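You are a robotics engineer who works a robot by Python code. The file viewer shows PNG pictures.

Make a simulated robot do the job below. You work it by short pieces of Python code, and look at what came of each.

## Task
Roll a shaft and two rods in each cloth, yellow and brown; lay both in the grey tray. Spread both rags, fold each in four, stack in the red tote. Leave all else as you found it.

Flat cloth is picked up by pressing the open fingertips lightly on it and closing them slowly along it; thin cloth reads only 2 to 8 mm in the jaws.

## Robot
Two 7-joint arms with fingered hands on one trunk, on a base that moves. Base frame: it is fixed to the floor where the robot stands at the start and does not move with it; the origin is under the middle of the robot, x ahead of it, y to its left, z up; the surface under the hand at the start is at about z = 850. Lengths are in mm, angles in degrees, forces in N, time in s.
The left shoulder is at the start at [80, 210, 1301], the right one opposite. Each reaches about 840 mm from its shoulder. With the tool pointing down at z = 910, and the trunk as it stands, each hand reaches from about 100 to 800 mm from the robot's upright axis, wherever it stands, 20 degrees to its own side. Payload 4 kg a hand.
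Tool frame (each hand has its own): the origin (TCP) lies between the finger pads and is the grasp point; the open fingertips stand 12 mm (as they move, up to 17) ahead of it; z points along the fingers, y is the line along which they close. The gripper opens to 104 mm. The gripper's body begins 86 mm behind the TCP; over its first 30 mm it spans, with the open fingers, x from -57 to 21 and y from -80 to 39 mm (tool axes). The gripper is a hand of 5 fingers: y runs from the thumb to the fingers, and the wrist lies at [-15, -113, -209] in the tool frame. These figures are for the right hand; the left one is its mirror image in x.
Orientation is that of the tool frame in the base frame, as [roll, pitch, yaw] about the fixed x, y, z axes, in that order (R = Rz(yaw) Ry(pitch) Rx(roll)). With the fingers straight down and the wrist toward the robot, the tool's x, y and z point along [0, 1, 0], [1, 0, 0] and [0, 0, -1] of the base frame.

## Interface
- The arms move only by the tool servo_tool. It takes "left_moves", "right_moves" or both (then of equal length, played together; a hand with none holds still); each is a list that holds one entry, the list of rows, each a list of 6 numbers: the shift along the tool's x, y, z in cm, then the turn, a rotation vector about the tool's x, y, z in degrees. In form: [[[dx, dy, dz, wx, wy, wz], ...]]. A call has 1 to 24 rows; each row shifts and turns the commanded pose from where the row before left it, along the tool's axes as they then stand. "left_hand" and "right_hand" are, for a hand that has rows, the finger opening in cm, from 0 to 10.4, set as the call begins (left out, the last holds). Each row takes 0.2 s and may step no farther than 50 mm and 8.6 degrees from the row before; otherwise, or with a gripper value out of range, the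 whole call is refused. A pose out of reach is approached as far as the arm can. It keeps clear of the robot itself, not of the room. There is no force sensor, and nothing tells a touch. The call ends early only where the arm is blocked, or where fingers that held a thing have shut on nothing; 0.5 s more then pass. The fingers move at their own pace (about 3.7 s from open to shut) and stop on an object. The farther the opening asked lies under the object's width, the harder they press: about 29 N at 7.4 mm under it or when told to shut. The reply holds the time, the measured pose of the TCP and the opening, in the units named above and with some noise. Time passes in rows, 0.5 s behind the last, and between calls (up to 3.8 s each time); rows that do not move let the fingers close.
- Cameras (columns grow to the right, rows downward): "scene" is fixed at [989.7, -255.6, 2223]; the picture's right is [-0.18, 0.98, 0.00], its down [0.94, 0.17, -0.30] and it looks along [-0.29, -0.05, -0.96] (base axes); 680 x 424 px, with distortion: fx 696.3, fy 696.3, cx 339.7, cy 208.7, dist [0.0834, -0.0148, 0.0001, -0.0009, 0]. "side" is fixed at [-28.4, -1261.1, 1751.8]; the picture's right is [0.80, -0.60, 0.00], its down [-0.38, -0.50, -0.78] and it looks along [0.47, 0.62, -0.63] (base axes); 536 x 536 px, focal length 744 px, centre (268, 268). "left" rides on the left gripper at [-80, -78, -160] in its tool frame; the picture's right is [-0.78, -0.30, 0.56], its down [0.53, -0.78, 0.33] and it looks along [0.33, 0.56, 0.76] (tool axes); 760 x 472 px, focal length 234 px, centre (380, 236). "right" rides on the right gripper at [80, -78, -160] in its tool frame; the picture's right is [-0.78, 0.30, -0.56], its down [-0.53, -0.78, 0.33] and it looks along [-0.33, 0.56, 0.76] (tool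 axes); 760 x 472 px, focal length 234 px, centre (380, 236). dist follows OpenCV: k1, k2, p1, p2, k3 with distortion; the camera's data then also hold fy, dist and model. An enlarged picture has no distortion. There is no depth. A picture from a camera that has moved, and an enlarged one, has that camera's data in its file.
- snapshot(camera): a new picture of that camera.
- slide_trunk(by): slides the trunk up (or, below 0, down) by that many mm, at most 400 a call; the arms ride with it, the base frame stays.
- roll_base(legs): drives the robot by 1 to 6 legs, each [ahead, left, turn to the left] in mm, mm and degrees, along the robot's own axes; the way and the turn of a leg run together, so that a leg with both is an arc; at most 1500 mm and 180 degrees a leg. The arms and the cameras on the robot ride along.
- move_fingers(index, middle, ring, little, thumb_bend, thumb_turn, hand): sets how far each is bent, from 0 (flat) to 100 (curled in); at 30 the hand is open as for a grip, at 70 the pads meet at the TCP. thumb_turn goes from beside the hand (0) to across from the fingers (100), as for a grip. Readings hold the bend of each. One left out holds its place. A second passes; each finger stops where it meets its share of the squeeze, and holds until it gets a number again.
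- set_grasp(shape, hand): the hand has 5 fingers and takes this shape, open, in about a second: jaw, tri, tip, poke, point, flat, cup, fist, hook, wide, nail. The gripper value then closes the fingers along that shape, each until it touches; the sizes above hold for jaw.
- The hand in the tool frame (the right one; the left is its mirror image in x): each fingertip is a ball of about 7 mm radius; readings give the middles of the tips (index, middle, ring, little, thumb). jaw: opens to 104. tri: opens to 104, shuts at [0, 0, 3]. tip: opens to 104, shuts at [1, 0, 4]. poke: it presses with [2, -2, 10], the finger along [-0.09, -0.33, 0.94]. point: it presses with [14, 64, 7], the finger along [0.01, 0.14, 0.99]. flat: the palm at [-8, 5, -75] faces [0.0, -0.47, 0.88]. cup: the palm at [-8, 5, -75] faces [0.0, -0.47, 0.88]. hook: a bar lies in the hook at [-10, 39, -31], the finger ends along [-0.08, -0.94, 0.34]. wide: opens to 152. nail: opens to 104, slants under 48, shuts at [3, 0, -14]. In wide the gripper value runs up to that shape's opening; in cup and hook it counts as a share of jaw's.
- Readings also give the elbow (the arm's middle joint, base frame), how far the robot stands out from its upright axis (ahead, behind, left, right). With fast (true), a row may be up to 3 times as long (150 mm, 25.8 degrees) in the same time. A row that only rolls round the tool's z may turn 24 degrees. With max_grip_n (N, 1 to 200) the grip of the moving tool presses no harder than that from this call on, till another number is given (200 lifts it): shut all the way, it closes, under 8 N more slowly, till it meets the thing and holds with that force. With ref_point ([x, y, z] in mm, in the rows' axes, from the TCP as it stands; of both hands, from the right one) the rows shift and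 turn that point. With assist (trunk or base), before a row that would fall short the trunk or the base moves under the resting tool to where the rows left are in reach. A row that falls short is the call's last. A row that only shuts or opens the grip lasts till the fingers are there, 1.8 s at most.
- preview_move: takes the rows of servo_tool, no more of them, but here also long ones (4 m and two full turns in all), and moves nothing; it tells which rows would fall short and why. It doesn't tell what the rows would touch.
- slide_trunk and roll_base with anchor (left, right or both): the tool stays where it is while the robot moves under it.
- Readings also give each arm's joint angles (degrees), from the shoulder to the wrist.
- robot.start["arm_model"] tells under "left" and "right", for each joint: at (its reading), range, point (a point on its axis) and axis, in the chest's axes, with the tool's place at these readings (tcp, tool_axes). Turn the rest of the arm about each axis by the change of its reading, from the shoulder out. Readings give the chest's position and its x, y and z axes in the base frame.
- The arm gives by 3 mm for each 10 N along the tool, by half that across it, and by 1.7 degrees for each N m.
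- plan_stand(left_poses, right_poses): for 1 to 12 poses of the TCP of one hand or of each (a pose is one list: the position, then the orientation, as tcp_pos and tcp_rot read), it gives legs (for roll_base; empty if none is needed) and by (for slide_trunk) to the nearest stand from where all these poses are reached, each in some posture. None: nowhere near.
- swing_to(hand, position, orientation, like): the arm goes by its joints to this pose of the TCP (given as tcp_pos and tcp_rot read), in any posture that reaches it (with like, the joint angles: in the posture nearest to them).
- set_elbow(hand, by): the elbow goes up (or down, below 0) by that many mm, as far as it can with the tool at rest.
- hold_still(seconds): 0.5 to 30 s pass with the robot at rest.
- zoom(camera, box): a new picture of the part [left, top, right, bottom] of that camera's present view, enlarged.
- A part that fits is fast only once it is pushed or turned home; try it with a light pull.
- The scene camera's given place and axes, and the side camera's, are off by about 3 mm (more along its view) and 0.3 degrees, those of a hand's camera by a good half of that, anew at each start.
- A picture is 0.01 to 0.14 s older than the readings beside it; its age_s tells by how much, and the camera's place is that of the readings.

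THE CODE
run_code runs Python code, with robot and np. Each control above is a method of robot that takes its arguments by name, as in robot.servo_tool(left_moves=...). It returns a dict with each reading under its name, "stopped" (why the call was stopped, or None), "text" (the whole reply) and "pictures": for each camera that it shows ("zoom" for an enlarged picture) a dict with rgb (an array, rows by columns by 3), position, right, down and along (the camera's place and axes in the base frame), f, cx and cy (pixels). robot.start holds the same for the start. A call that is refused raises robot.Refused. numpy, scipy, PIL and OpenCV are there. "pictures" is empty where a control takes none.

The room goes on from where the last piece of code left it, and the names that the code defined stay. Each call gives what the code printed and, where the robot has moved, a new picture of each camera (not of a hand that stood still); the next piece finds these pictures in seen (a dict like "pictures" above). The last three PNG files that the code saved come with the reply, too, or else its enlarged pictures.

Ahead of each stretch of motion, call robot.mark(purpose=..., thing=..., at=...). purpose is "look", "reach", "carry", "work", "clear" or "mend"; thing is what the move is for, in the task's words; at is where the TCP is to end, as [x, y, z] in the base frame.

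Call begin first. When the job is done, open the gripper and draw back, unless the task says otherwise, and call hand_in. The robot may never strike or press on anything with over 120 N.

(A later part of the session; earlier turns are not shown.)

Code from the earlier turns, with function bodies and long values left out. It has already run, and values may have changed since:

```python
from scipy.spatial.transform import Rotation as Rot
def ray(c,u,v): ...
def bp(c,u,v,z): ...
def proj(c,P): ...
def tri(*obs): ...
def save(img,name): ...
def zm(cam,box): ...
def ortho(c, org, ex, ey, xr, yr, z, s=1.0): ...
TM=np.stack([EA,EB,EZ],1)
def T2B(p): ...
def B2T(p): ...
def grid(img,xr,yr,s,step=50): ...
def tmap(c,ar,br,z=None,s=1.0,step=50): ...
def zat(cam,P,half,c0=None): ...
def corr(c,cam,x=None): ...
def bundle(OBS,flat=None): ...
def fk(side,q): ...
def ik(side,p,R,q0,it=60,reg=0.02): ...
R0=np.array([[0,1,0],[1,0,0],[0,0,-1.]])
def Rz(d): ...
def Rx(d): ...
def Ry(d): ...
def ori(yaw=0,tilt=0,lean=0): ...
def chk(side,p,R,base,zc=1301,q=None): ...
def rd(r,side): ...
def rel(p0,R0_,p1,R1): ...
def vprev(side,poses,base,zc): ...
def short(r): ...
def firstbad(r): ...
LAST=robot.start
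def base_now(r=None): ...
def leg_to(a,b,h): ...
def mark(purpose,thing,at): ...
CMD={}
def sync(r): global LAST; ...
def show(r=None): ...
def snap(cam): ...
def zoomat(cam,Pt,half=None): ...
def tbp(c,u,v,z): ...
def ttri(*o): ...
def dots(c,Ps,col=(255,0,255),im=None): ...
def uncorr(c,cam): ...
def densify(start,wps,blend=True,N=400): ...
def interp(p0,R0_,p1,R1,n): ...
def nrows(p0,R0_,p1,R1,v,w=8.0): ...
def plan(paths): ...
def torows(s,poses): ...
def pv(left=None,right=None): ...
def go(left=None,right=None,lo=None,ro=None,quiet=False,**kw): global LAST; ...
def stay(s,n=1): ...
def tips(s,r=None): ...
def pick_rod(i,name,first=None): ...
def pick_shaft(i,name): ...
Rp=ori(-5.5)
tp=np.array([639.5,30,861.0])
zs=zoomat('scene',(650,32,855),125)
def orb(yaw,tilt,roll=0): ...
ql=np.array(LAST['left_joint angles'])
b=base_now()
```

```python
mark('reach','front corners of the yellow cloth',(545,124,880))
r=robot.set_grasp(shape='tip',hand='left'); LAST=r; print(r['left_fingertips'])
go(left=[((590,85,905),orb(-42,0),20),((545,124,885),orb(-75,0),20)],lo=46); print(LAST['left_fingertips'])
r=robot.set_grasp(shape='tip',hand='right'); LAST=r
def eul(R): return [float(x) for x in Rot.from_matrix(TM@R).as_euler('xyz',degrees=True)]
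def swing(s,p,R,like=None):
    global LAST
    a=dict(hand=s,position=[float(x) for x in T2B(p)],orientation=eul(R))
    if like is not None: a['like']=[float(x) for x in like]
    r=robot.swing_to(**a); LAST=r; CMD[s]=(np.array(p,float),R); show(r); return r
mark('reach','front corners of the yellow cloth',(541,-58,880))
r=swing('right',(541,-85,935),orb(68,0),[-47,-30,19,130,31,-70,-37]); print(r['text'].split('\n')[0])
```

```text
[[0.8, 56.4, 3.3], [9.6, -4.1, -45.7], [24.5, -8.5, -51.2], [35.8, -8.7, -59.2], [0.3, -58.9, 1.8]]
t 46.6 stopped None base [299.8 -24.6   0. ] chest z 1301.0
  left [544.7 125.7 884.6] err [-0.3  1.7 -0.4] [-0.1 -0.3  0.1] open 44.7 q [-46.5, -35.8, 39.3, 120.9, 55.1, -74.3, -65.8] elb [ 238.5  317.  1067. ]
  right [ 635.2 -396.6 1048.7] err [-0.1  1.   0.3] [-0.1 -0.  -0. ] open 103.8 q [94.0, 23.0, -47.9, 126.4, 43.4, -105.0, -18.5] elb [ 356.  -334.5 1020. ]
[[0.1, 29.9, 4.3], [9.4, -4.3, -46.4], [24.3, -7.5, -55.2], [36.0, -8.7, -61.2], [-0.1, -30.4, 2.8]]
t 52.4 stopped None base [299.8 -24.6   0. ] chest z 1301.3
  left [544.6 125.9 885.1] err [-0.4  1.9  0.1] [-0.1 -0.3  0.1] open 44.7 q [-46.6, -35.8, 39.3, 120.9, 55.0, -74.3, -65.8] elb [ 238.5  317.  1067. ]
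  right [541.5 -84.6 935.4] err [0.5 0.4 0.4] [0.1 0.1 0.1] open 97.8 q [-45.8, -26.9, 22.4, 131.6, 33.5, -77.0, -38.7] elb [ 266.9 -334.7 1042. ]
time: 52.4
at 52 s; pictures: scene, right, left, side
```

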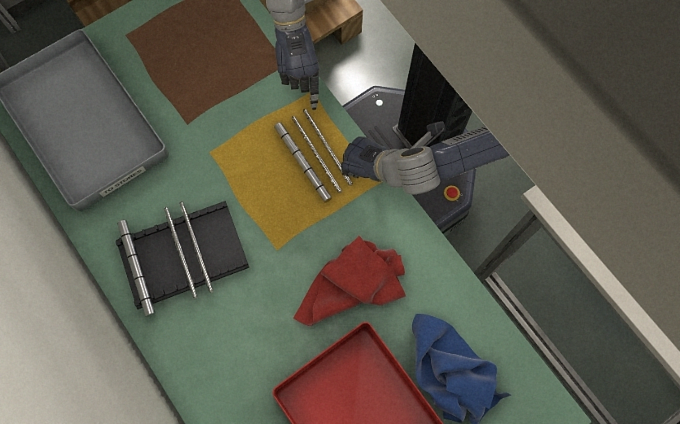

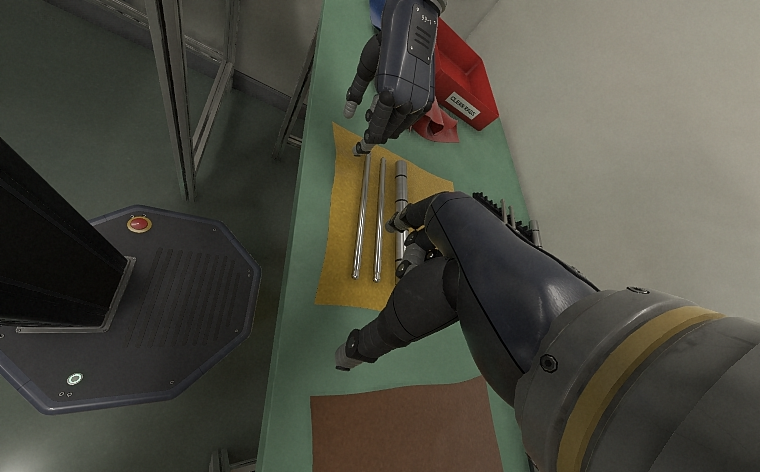

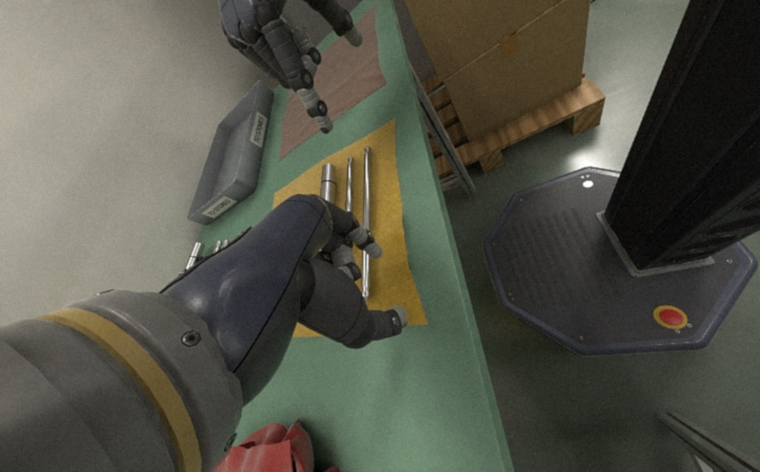

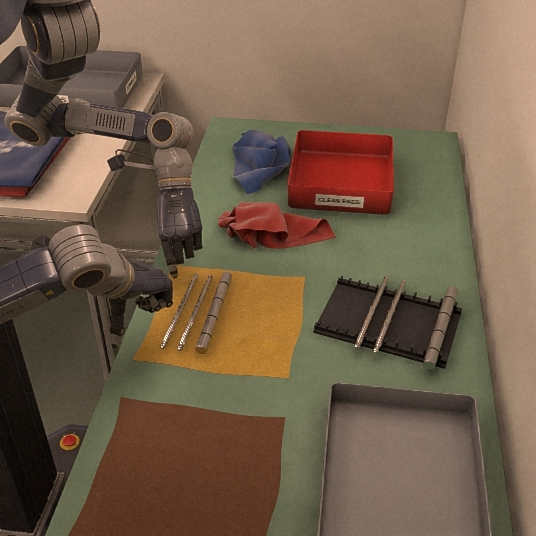

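```python
RL=orb(-75,0)@Rx(-1.2); RR=orb(75,0)@Rx(-1.2)
print((RL@np.array([0,29.9,4.3]))[2],(RL@np.array([0,-30.4,2.8]))[2])
pl=np.array([545,122.5,858.5]); pr=np.array([541,-58.5,858.5])
go(left=[(pl+[0,0,18],RL,-9),(pl+[0,0,6],RL,6),(pl,RL,2)],right=[(pr+[0,0,18],RR,-9),(pr+[0,0,6],RR,6),(pr,RR,2)],ro=46)
print(tips('left')[[0,4]],tips('right')[[0,4]])
z1=zoomat('left',pl,75); z2=zoomat('right',pr,75)
```

```text
-3.6728785844294625 -3.436035478183619
t 57.4 stopped None base [299.8 -24.6   0. ] chest z 1301.6
  left [544.6 123.9 862.2] err [-0.4  1.4  3.7] [ 0.5 -0.2  0. ] open 45.0 q [-46.0, -35.7, 36.9, 116.6, 55.4, -70.3, -68.9] elb [ 237.1  315.6 1067. ]
  right [541.2 -58.4 862.3] err [0.2 0.1 3.8] [-0.2 -0.   0.1] open 47.1 q [-48.4, -26.1, 18.0, 116.7, 35.2, -64.6, -48.5] elb [ 274.6 -338.3 1041. ]
[[552.5  95.  858.3]
 [536.7 153.2 859. ]] [[549.4 -30.  858.2]
 [533.3 -88.5 858.7]]
at 57 s; pictures: scene, right, left, side, 167_zoom.png, 169_zoom.png
```

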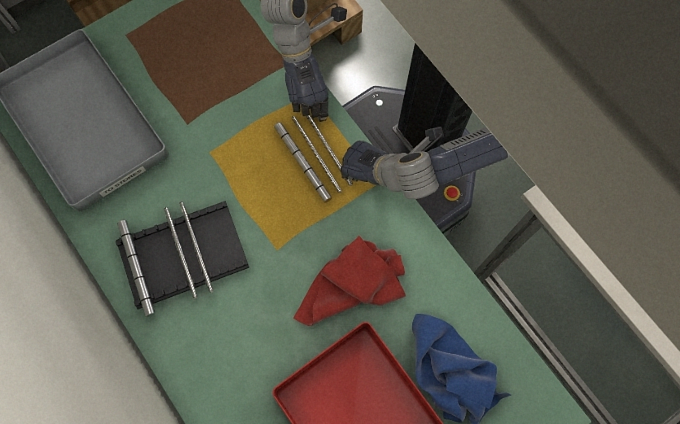

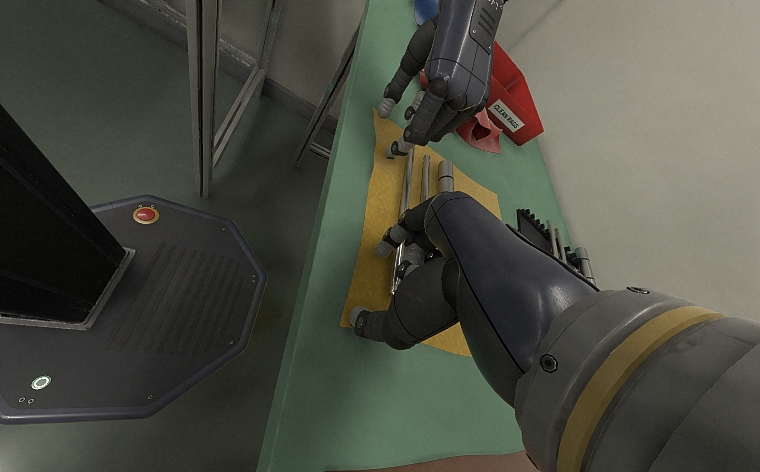

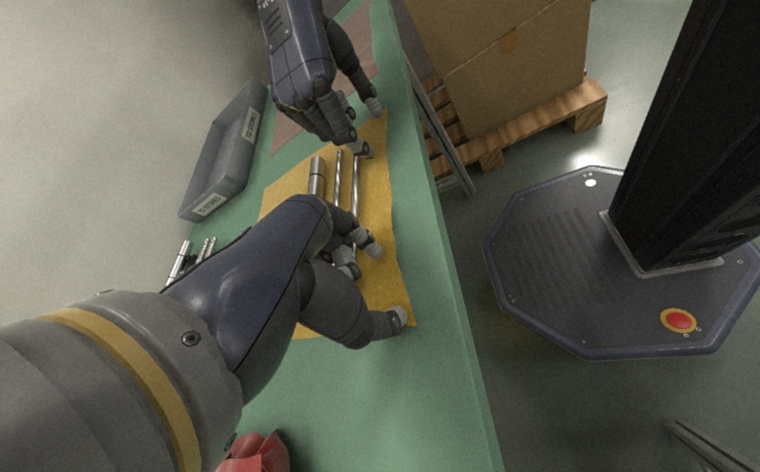

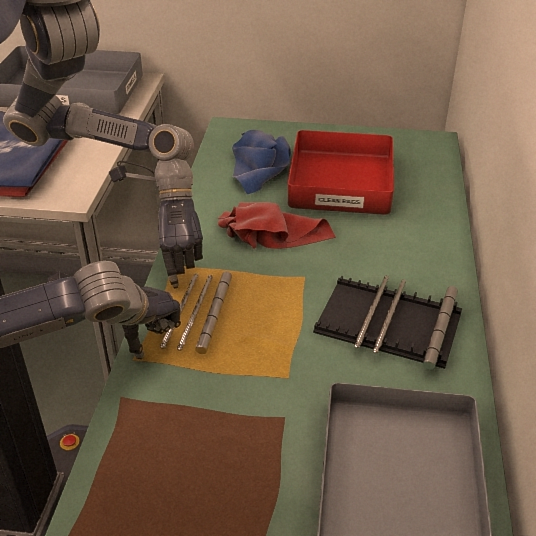

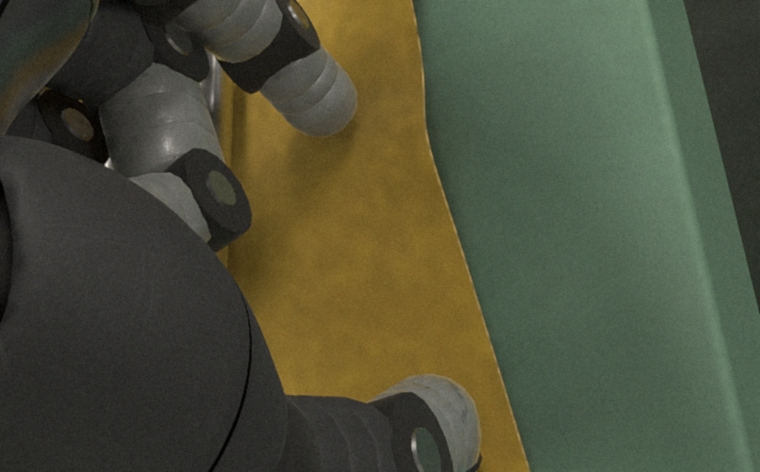

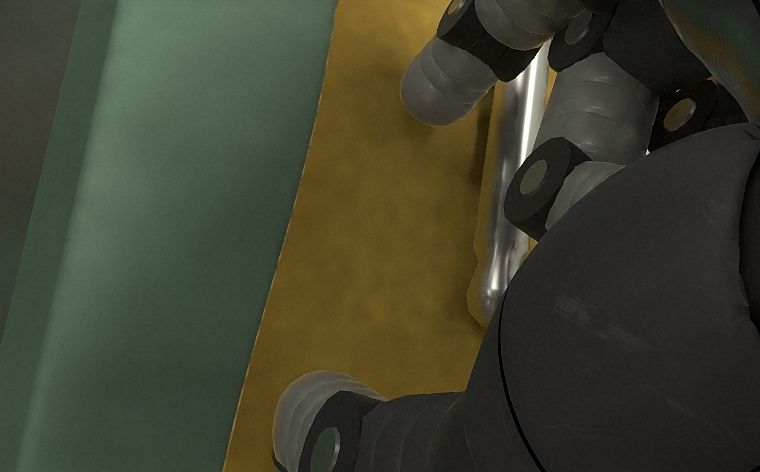

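```python
mark('work','front edge of the yellow cloth',(551,101,860))
ul=Rz(-75)@np.array([1,0,0.]); ur=Rz(75)@np.array([1,0,0.])
pl2=pl+ul*21+[0,0,1.3]; pr2=pr+ur*22+[0,0,1.3]
go(left=[(pl2,RL,-8),(pl2,RL,-2)],right=[(pr2,RR,-8),(pr2,RR,-2)],lo=0,ro=0,max_grip_n=20)
print(tips('left')[[0,4]],tips('right')[[0,4]])
z1=zoomat('left',pl2,75); z2=zoomat('right',pr2,75); z3=zoomat('side',(570,30,860),65)
```

```text
t 59.9 stopped None base [299.8 -24.6   0. ] chest z 1301.3
  left [549.7 104.3 861.4] err [-0.8  2.1  1.6] [ 0.1 -0.2  0.1] open 2.1 q [-46.6, -33.4, 34.4, 116.4, 52.3, -69.5, -65.8] elb [ 245.5  311.3 1060. ]
  right [547.3 -36.6 863.3] err [0.6 0.6 3.5] [-0.2 -0.   0.1] open 0.0 q [-49.2, -22.1, 15.8, 115.2, 31.7, -65.3, -45.0] elb [ 288.2 -326.5 1031. ]
[[545.4 109.4 860.2]
 [545.2 122.7 858.3]] [[545.7 -33.9 860.6]
 [544.2 -48.5 859. ]]
at 61 s; pictures: scene, right, left, side, 173_zoom.png, 175_zoom.png, 177_zoom.png
```

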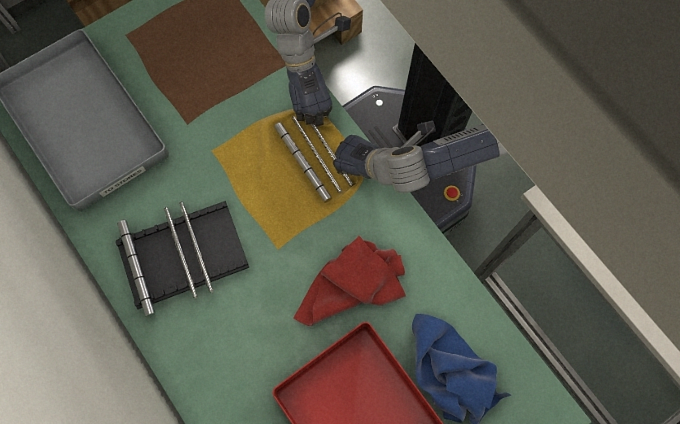

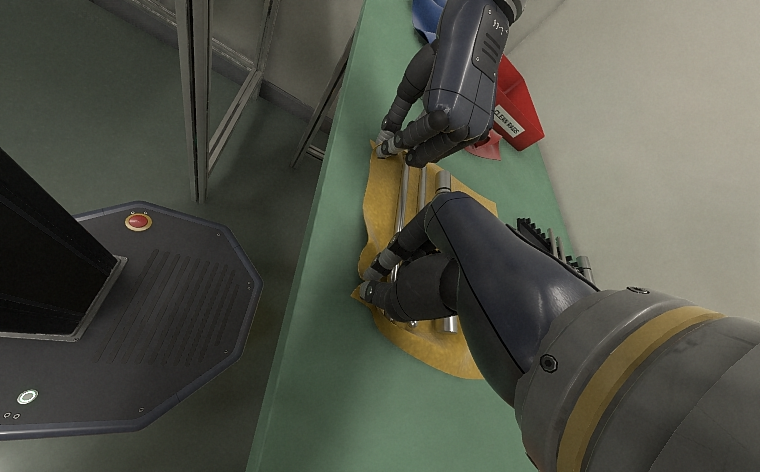

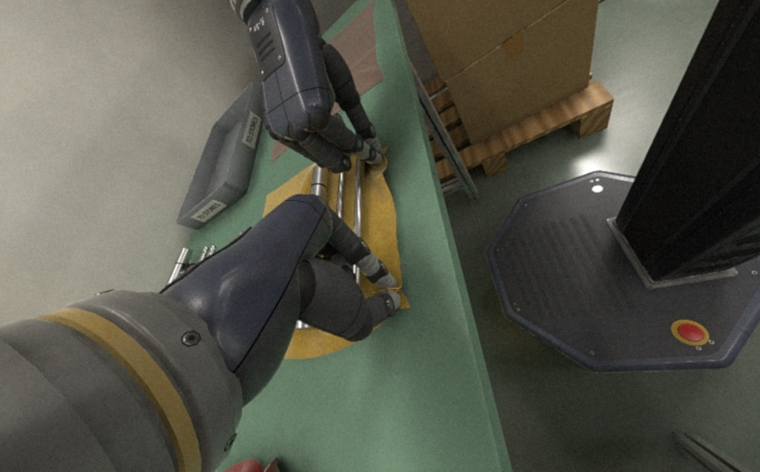

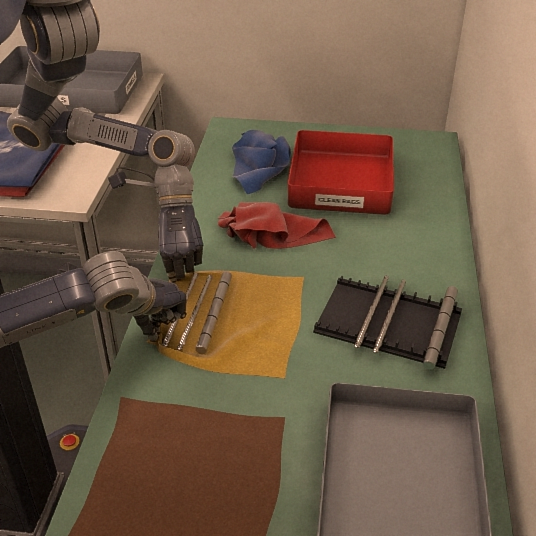

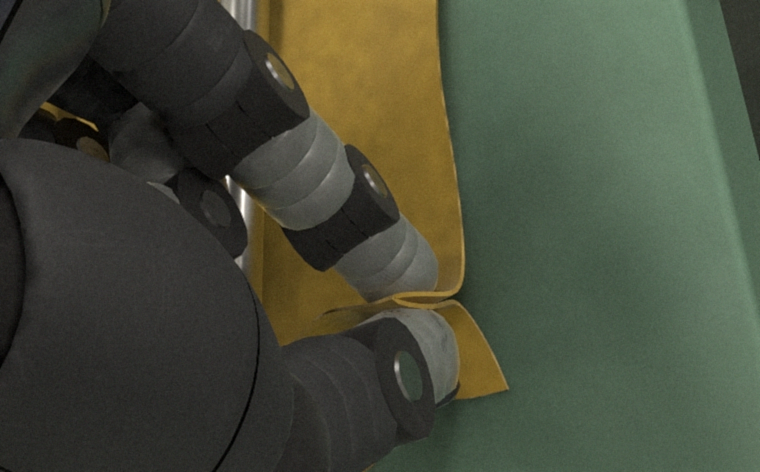

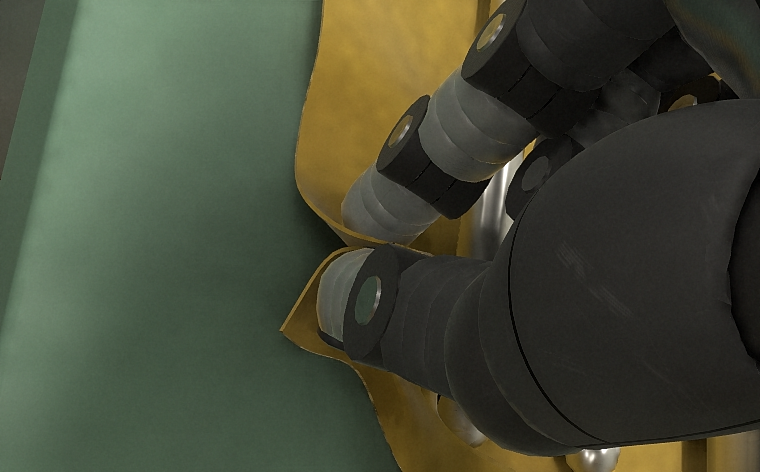

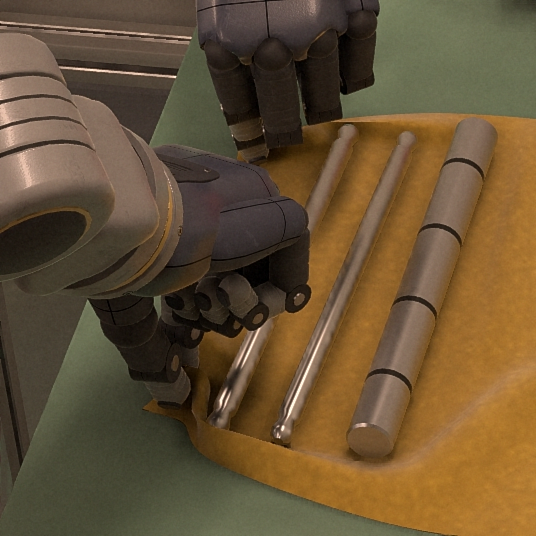

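```python
mark('work','yellow cloth over the parts',(635,101,890))
bl,br=pl2[1],pr2[1]
def both(lst,**kw):
    return go(left=[((a+da,bl,z),Ry(t)@RL,v) for a,z,t,v,da in lst],right=[((a-da,br,z),Ry(t)@RR,v) for a,z,t,v,da in lst],**kw)
both([(552,872,0,5,2),(566,886,5,6,3),(595,893,10,6,3),(625,893,15,6,2)])
z1=zoomat('left',CMD['left'][0],110); z2=zoomat('right',CMD['right'][0],110); z3=zoomat('side',(620,10,870),65)
```

```text
t 64.9 stopped None base [299.8 -24.6   0. ] chest z 1301.4
  left [626.7 104.4 893.9] err [-0.3  2.2  0.9] [ 0.3 -0.1  0. ] open 0.0 q [-52.7, 9.5, 65.4, 100.8, 28.8, -113.0, -72.1] elb [ 387.4  145.2 1004. ]
  right [623.4 -36.5 893.4] err [0.4 0.8 0.4] [-0.1 -0.   0.2] open 0.0 q [-41.6, 6.1, 28.7, 99.6, 33.7, -97.5, -50.5] elb [ 382.4 -214.  1001. ]
at 66 s; pictures: scene, right, left, side, 181_zoom.png, 183_zoom.png, 185_zoom.png
```

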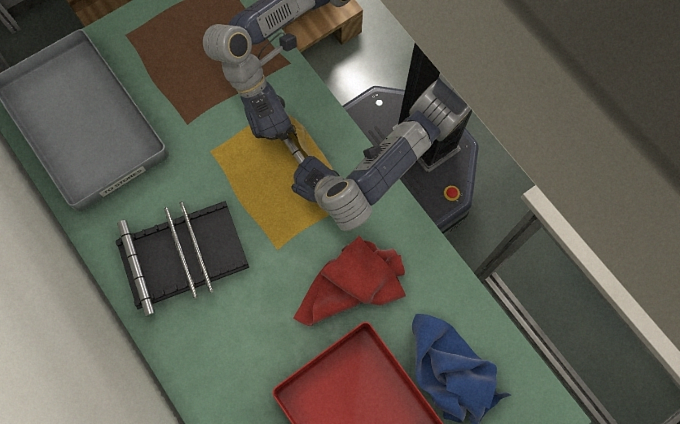

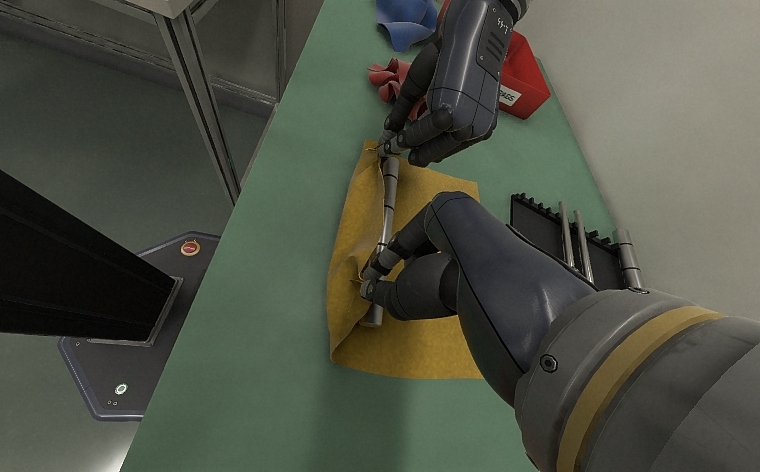

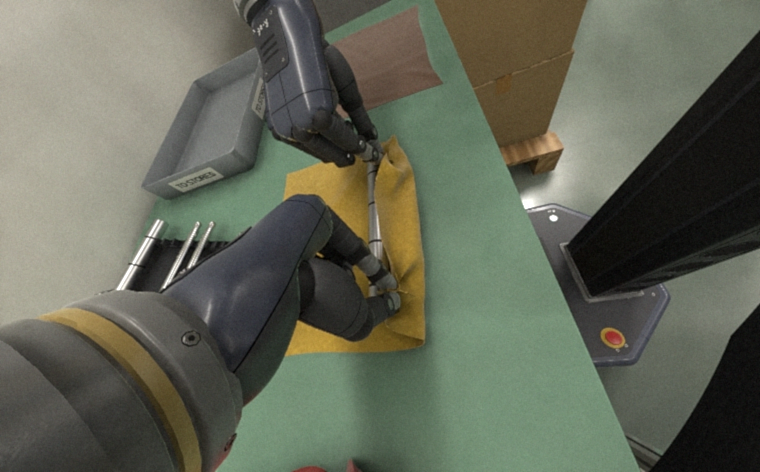

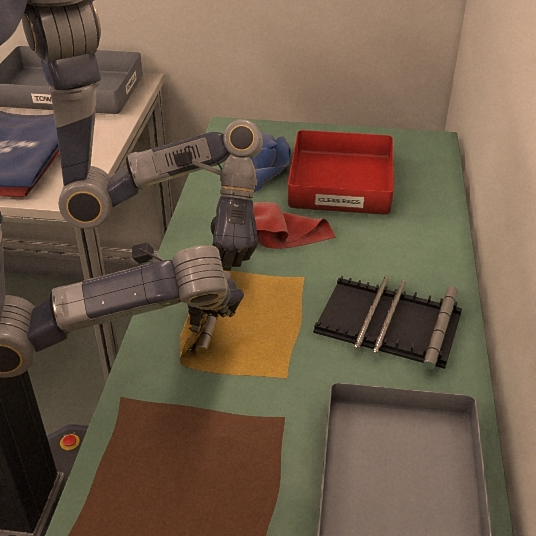

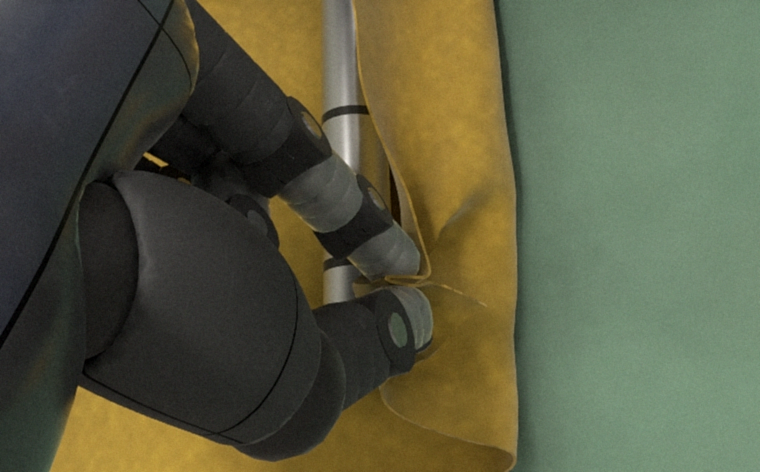

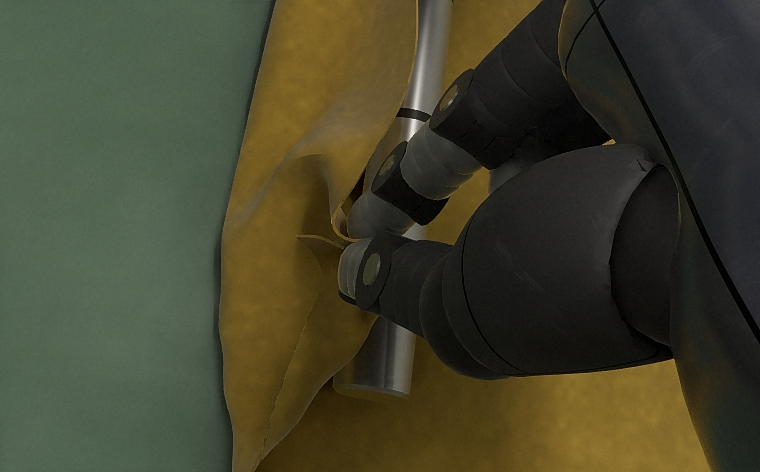

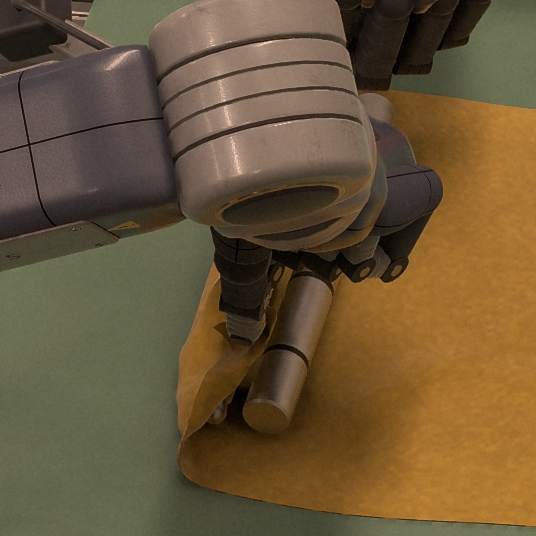

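```python
Lw=[((645,bl+2,889),Ry(12)@RL,5),((661,bl+4,879),Ry(10)@RL,5),((667,bl+5,868),Ry(8)@RL,4)]
Rw=[((641,br-2,889),Ry(15)@RR,5),((656,br-4,879),Ry(14)@RR,5),((661,br-5,868),Ry(12)@RR,4)]
if pv(Lw,Rw): go(Lw,Rw)
z1=zoomat('left',CMD['left'][0],110); z2=zoomat('right',CMD['right'][0],110); z3=zoomat('side',(630,0,870),65)
```

```text
preview: every row is in reach
t 72.3 stopped None base [299.8 -24.6   0. ] chest z 1301.3
  left [668.1 108.9 869.9] err [1.1 1.7 1.9] [-0.2 -0.1 -0.1] open 0.0 q [-47.6, 12.5, 63.5, 94.4, 26.2, -105.5, -81.4] elb [ 402.2  135.8 1007. ]
  right [662.7 -41.4 868.3] err [1.7 0.8 0.3] [0.1 0.2 0.1] open 0.0 q [-38.2, 10.3, 29.4, 91.0, 31.4, -93.5, -58.2] elb [ 400.3 -200.8 1003. ]
at 73 s; pictures: scene, right, left, side, 190_zoom.png, 192_zoom.png, 194_zoom.png
```

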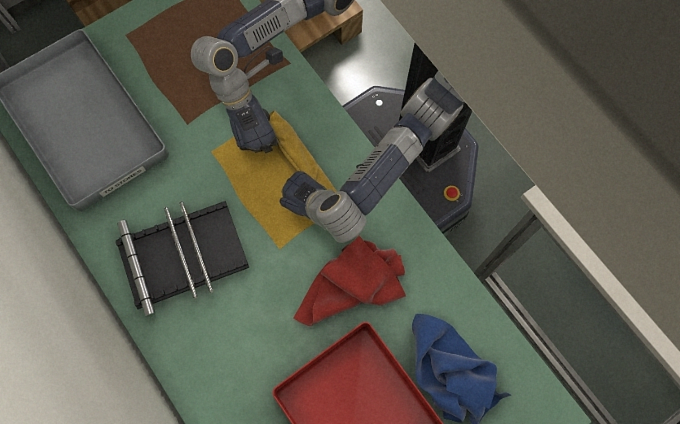

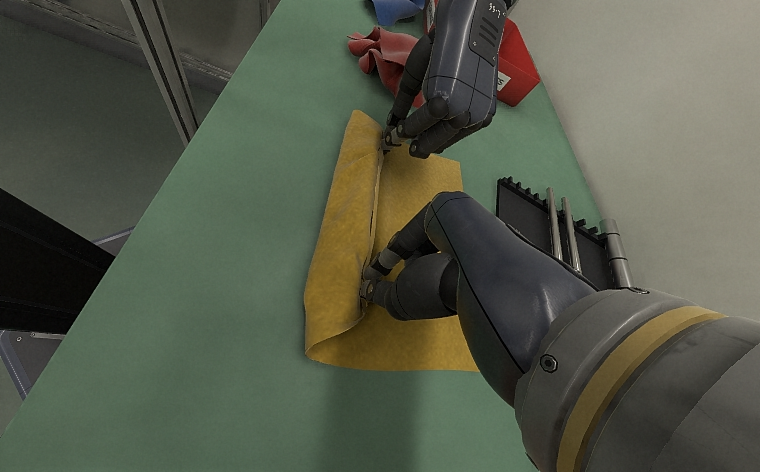

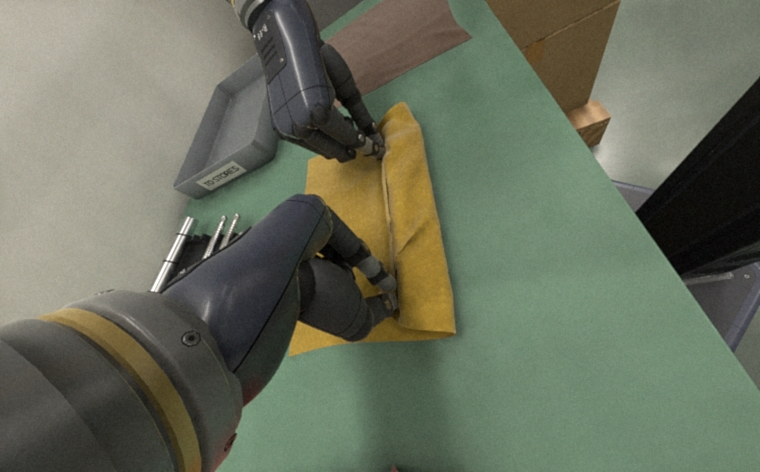

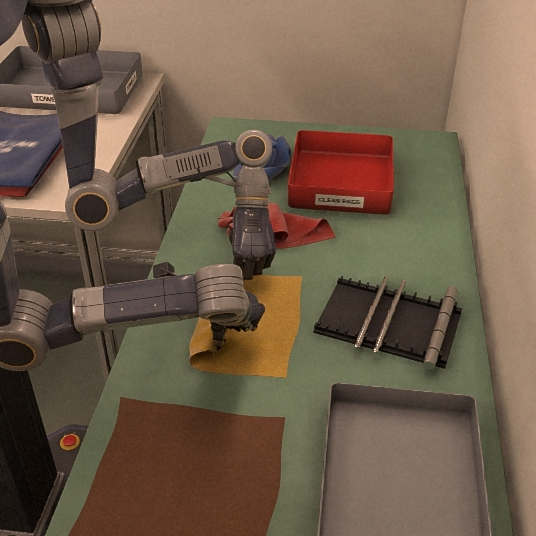

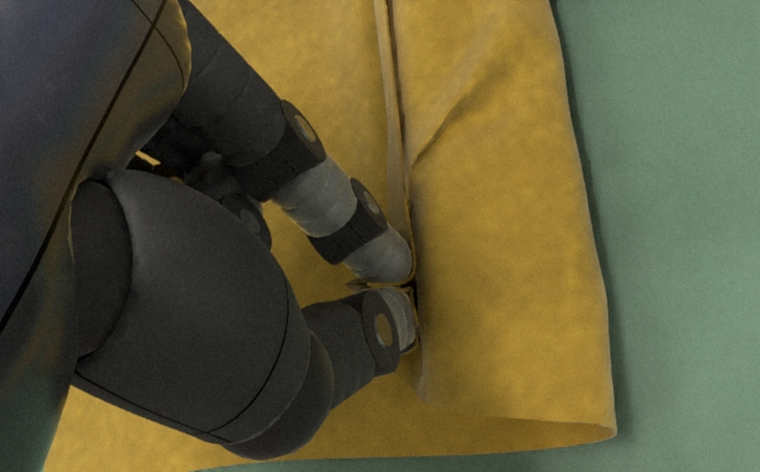

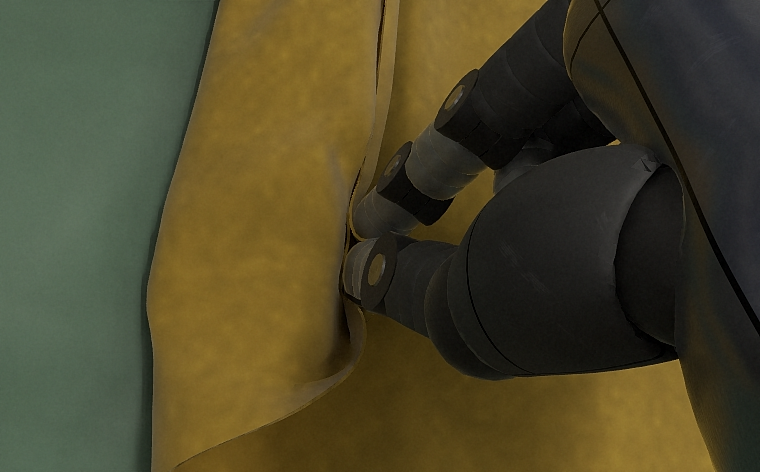

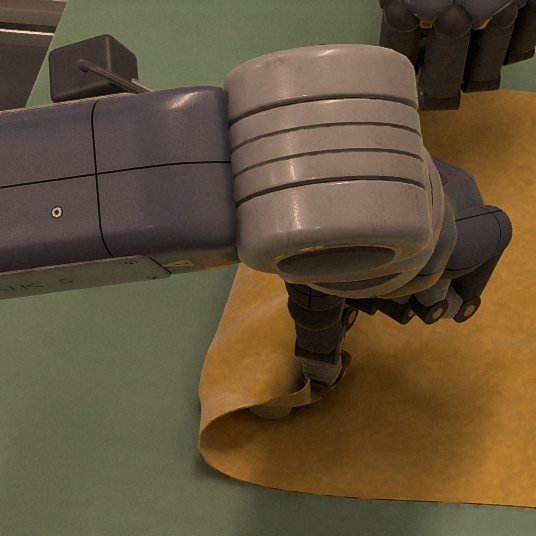

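```python
mark('clear','yellow cloth flap',(690,125,895))
cl,Rl=CMD['left']; cr,Rr_=CMD['right']
go(left=[(cl+[1,13,0],Rl,-6)],right=[(cr+[1,-13,0],Rr_,-6)],lo=34,ro=34,quiet=True)
cl,Rl=CMD['left']; cr,Rr_=CMD['right']
go(left=[(cl+[12,0,4],Rl,6),(cl+[35,3,28],orb(-78,3),12)],right=[(cr+[12,0,4],Rr_,6),(cr+[40,-3,28],orb(78,4),12)])
z1=zoomat('left',(640,80,860),130); z2=zoomat('right',(640,-20,860),130); z3=zoomat('side',(640,0,870),65)
```

```text
t 77.3 stopped None base [299.8 -24.6   0. ] chest z 1301.4
  left [703.1 125.5 897.1] err [0.1 2.2 1.1] [ 0.3  0.1 -0.1] open 33.6 q [-37.5, 20.9, 58.5, 93.3, 19.1, -110.5, -89.6] elb [ 444.3  116.8 1017. ]
  right [702.5 -57.7 896. ] err [0.5 0.6 0. ] [-0.2  0.   0. ] open 34.8 q [-34.0, 15.1, 28.9, 92.3, 28.2, -96.3, -65.8] elb [ 423.1 -188.4 1007. ]
at 77 s; pictures: scene, right, left, side, 199_zoom.png, 201_zoom.png, 203_zoom.png
```

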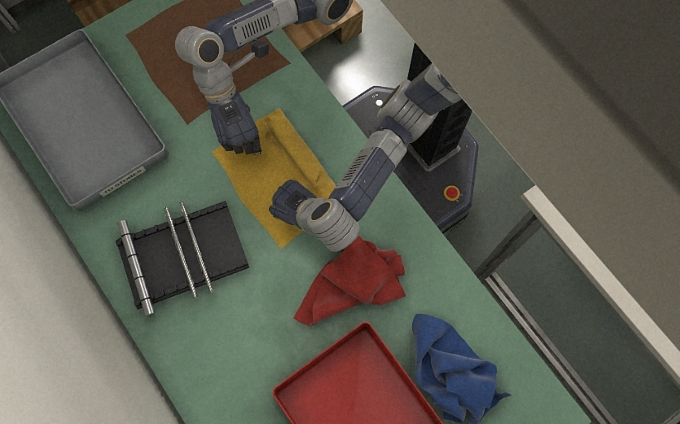

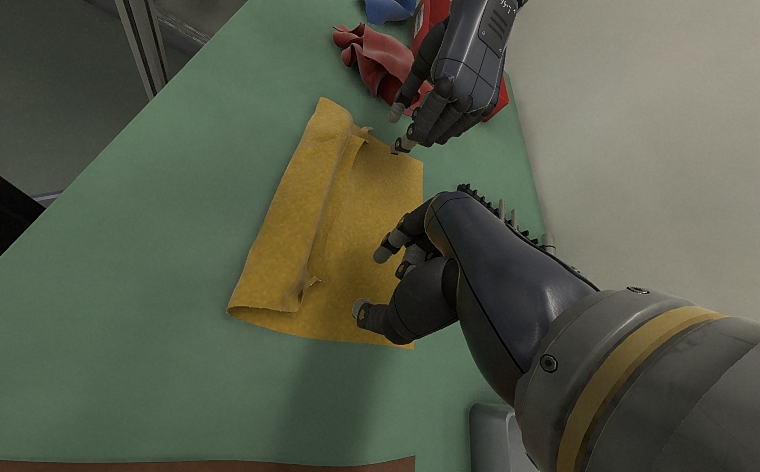

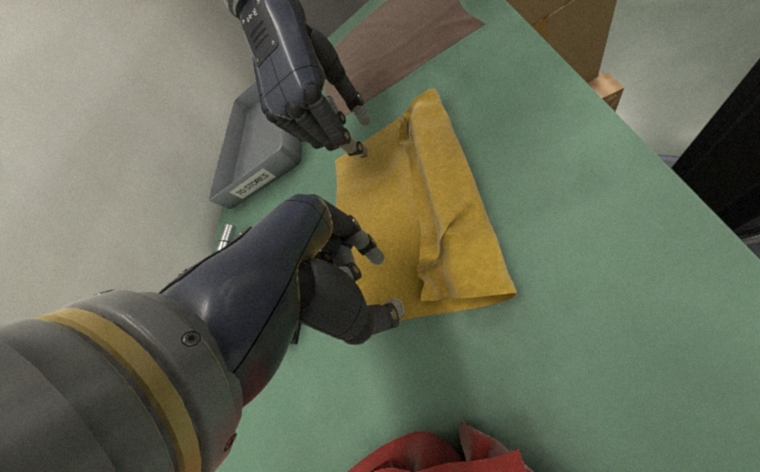

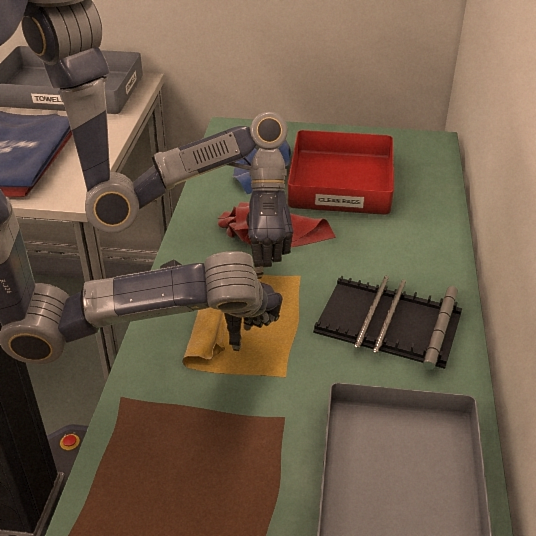

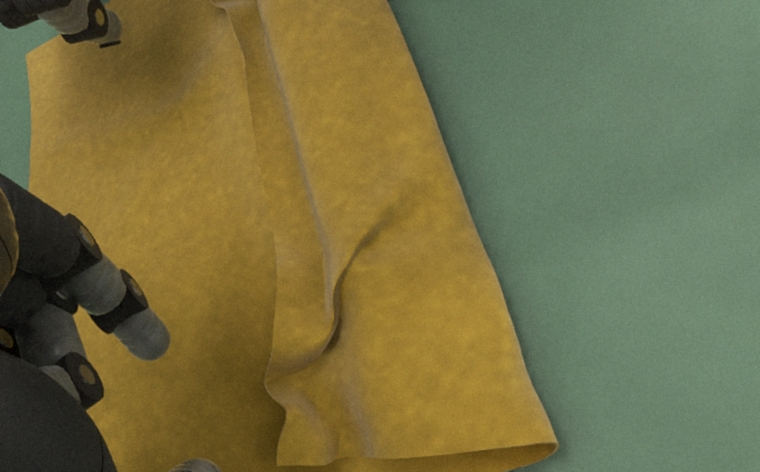

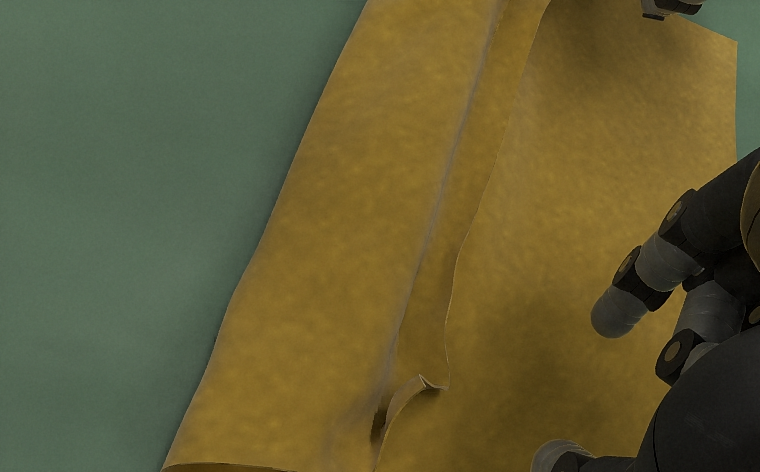

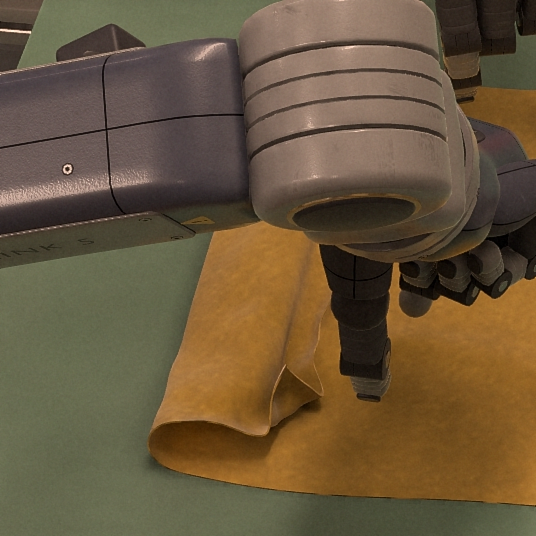

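```python
zs=zoomat('scene',(690,32,855),115); zd=zoomat('side',(690,32,855),85)
save(np.hstack([tmap(zs,(560,820),(-130,190),z=851,s=2,step=20),tmap(zd,(560,820),(-130,190),z=851,s=2,step=20)]),'a.png')
for yw in (80,):
    pv(left=[((768,126,880),orb(-yw,0)),((768,126,860),orb(-yw,0)),((768,112,860),orb(-yw,0)),((720,112,915),orb(-yw,-10)),((640,112,925),orb(-yw,-25)),((560,112,875),orb(-yw,-25))],
       right=[((766,-68,880),orb(yw,0)),((766,-68,860),orb(yw,0)),((766,-54,860),orb(yw,0)),((720,-54,915),orb(yw,-10)),((640,-54,925),orb(yw,-25)),((560,-54,875),orb(yw,-25))])
```

```text
preview: every row is in reach
at 77 s; pictures: scene, side, a.png
```

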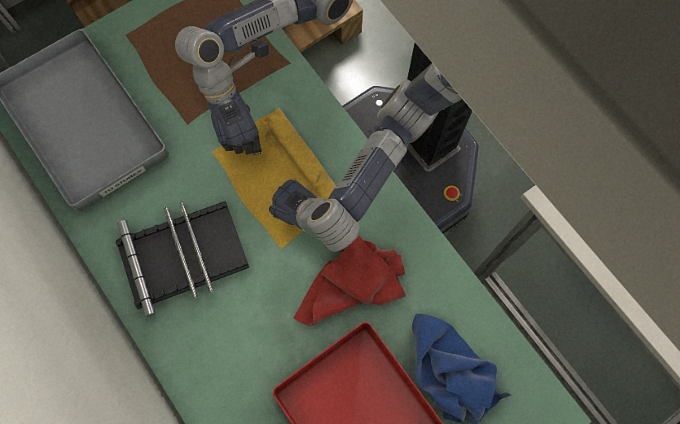

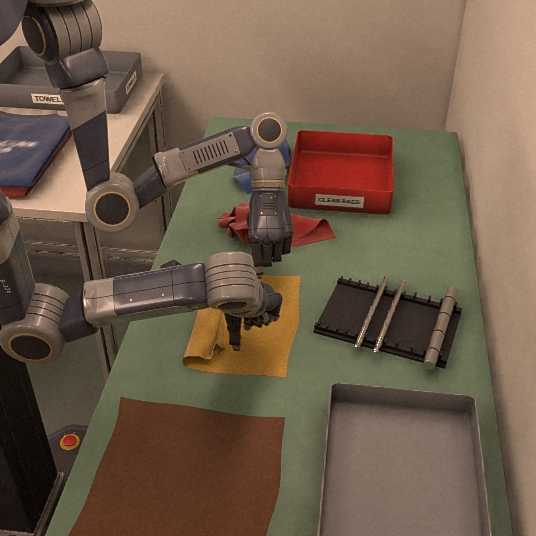

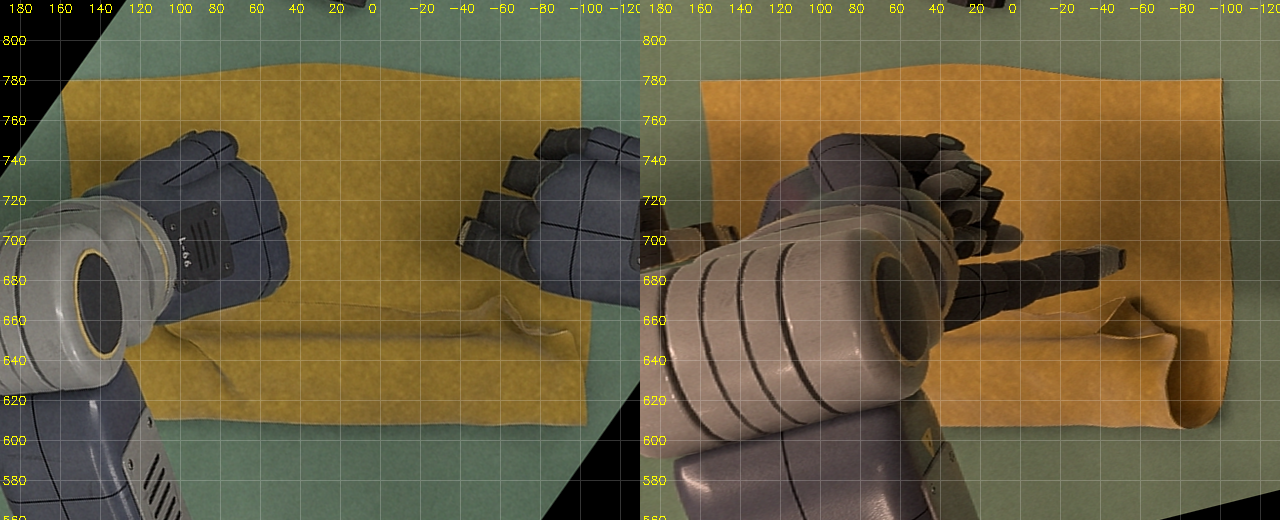

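```python
def pinch2(pl,yl,pr,yr,opn,shift,thing,zc=860.0,hover=16,v0=15,grip=20,first=None):
    RL=orb(yl,0)@Rx(-1.2); RR=orb(yr,0)@Rx(-1.2)
    pl=np.array([pl[0],pl[1]-1.5,zc]); pr=np.array([pr[0],pr[1]-0.4,zc])
    mark('reach',thing,pl)
    f=first or ([],[])
    go(left=f[0]+[(pl+[0,0,hover],RL,v0),(pl+[0,0,5],RL,6),(pl,RL,2.5)],right=f[1]+[(pr+[0,0,hover],RR,v0),(pr+[0,0,5],RR,6),(pr,RR,2.5)],lo=opn,ro=opn)
    print(tips('left')[[0,4]],tips('right')[[0,4]])
    mark('work',thing,pl)
    pl2=pl+Rz(yl)@np.array([shift,0,0.]); pr2=pr+Rz(yr)@np.array([shift,0,0.])
    n=int(np.ceil(opn/5.6))
    go(left=[(pl2,RL,-n),(pl2,RL,-2)],right=[(pr2,RR,-n),(pr2,RR,-2)],lo=0,ro=0,max_grip_n=grip)
    print(tips('left')[[0,4]],tips('right')[[0,4]])
    return pl2,pr2,RL,RR
pl2,pr2,RL,RR=pinch2((765.3,126.5),-80,(766,-66.5),80,34,12,'far edge of the yellow cloth')
z1=zoomat('left',pl2,75); z2=zoomat('right',pr2,75); z3=zoomat('side',(720,0,860),65)
```

```text
t 79.3 stopped None base [299.8 -24.6   0. ] chest z 1301.6
  left [765.3 126.6 862.4] err [0.  1.6 2.4] [ 0.  -0.2 -0.2] open 33.9 q [-27.8, 29.3, 55.1, 75.9, 13.9, -101.8, -100.2] elb [ 490.2  111.3 1034. ]
  right [766.2 -65.8 862.6] err [0.2 1.1 2.6] [-0.1  0.   0.1] open 35.1 q [-28.9, 23.3, 31.4, 76.0, 25.6, -89.7, -79.8] elb [ 462.9 -171.9 1019. ]
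[[769.3 102.9 859.6]
 [761.6 150.9 859.3]] [[770.1 -41.6 858.9]
 [762.3 -89.4 859.1]]
t 81.7 stopped None base [299.8 -24.6   0. ] chest z 1301.5
  left [767.1 115.  863.2] err [-0.3  1.8  3.2] [ 0.1 -0.2 -0.2] open 0.0 q [-29.2, 29.5, 54.7, 75.7, 14.0, -100.8, -98.7] elb [ 488.8  108.4 1035. ]
  right [768.2 -54.6 862.5] err [0.1 0.5 2.5] [-0.2  0.1  0.2] open 0.0 q [-29.7, 24.2, 30.8, 74.8, 25.2, -88.5, -78.6] elb [ 465.1 -168.4 1021. ]
[[765.3 112.  859.4]
 [765.2 124.9 859.1]] [[767.5 -50.2 858.7]
 [766.5 -64.3 858.7]]
at 82 s; pictures: scene, right, left, side, 214_zoom.png, 216_zoom.png, 218_zoom.png
```

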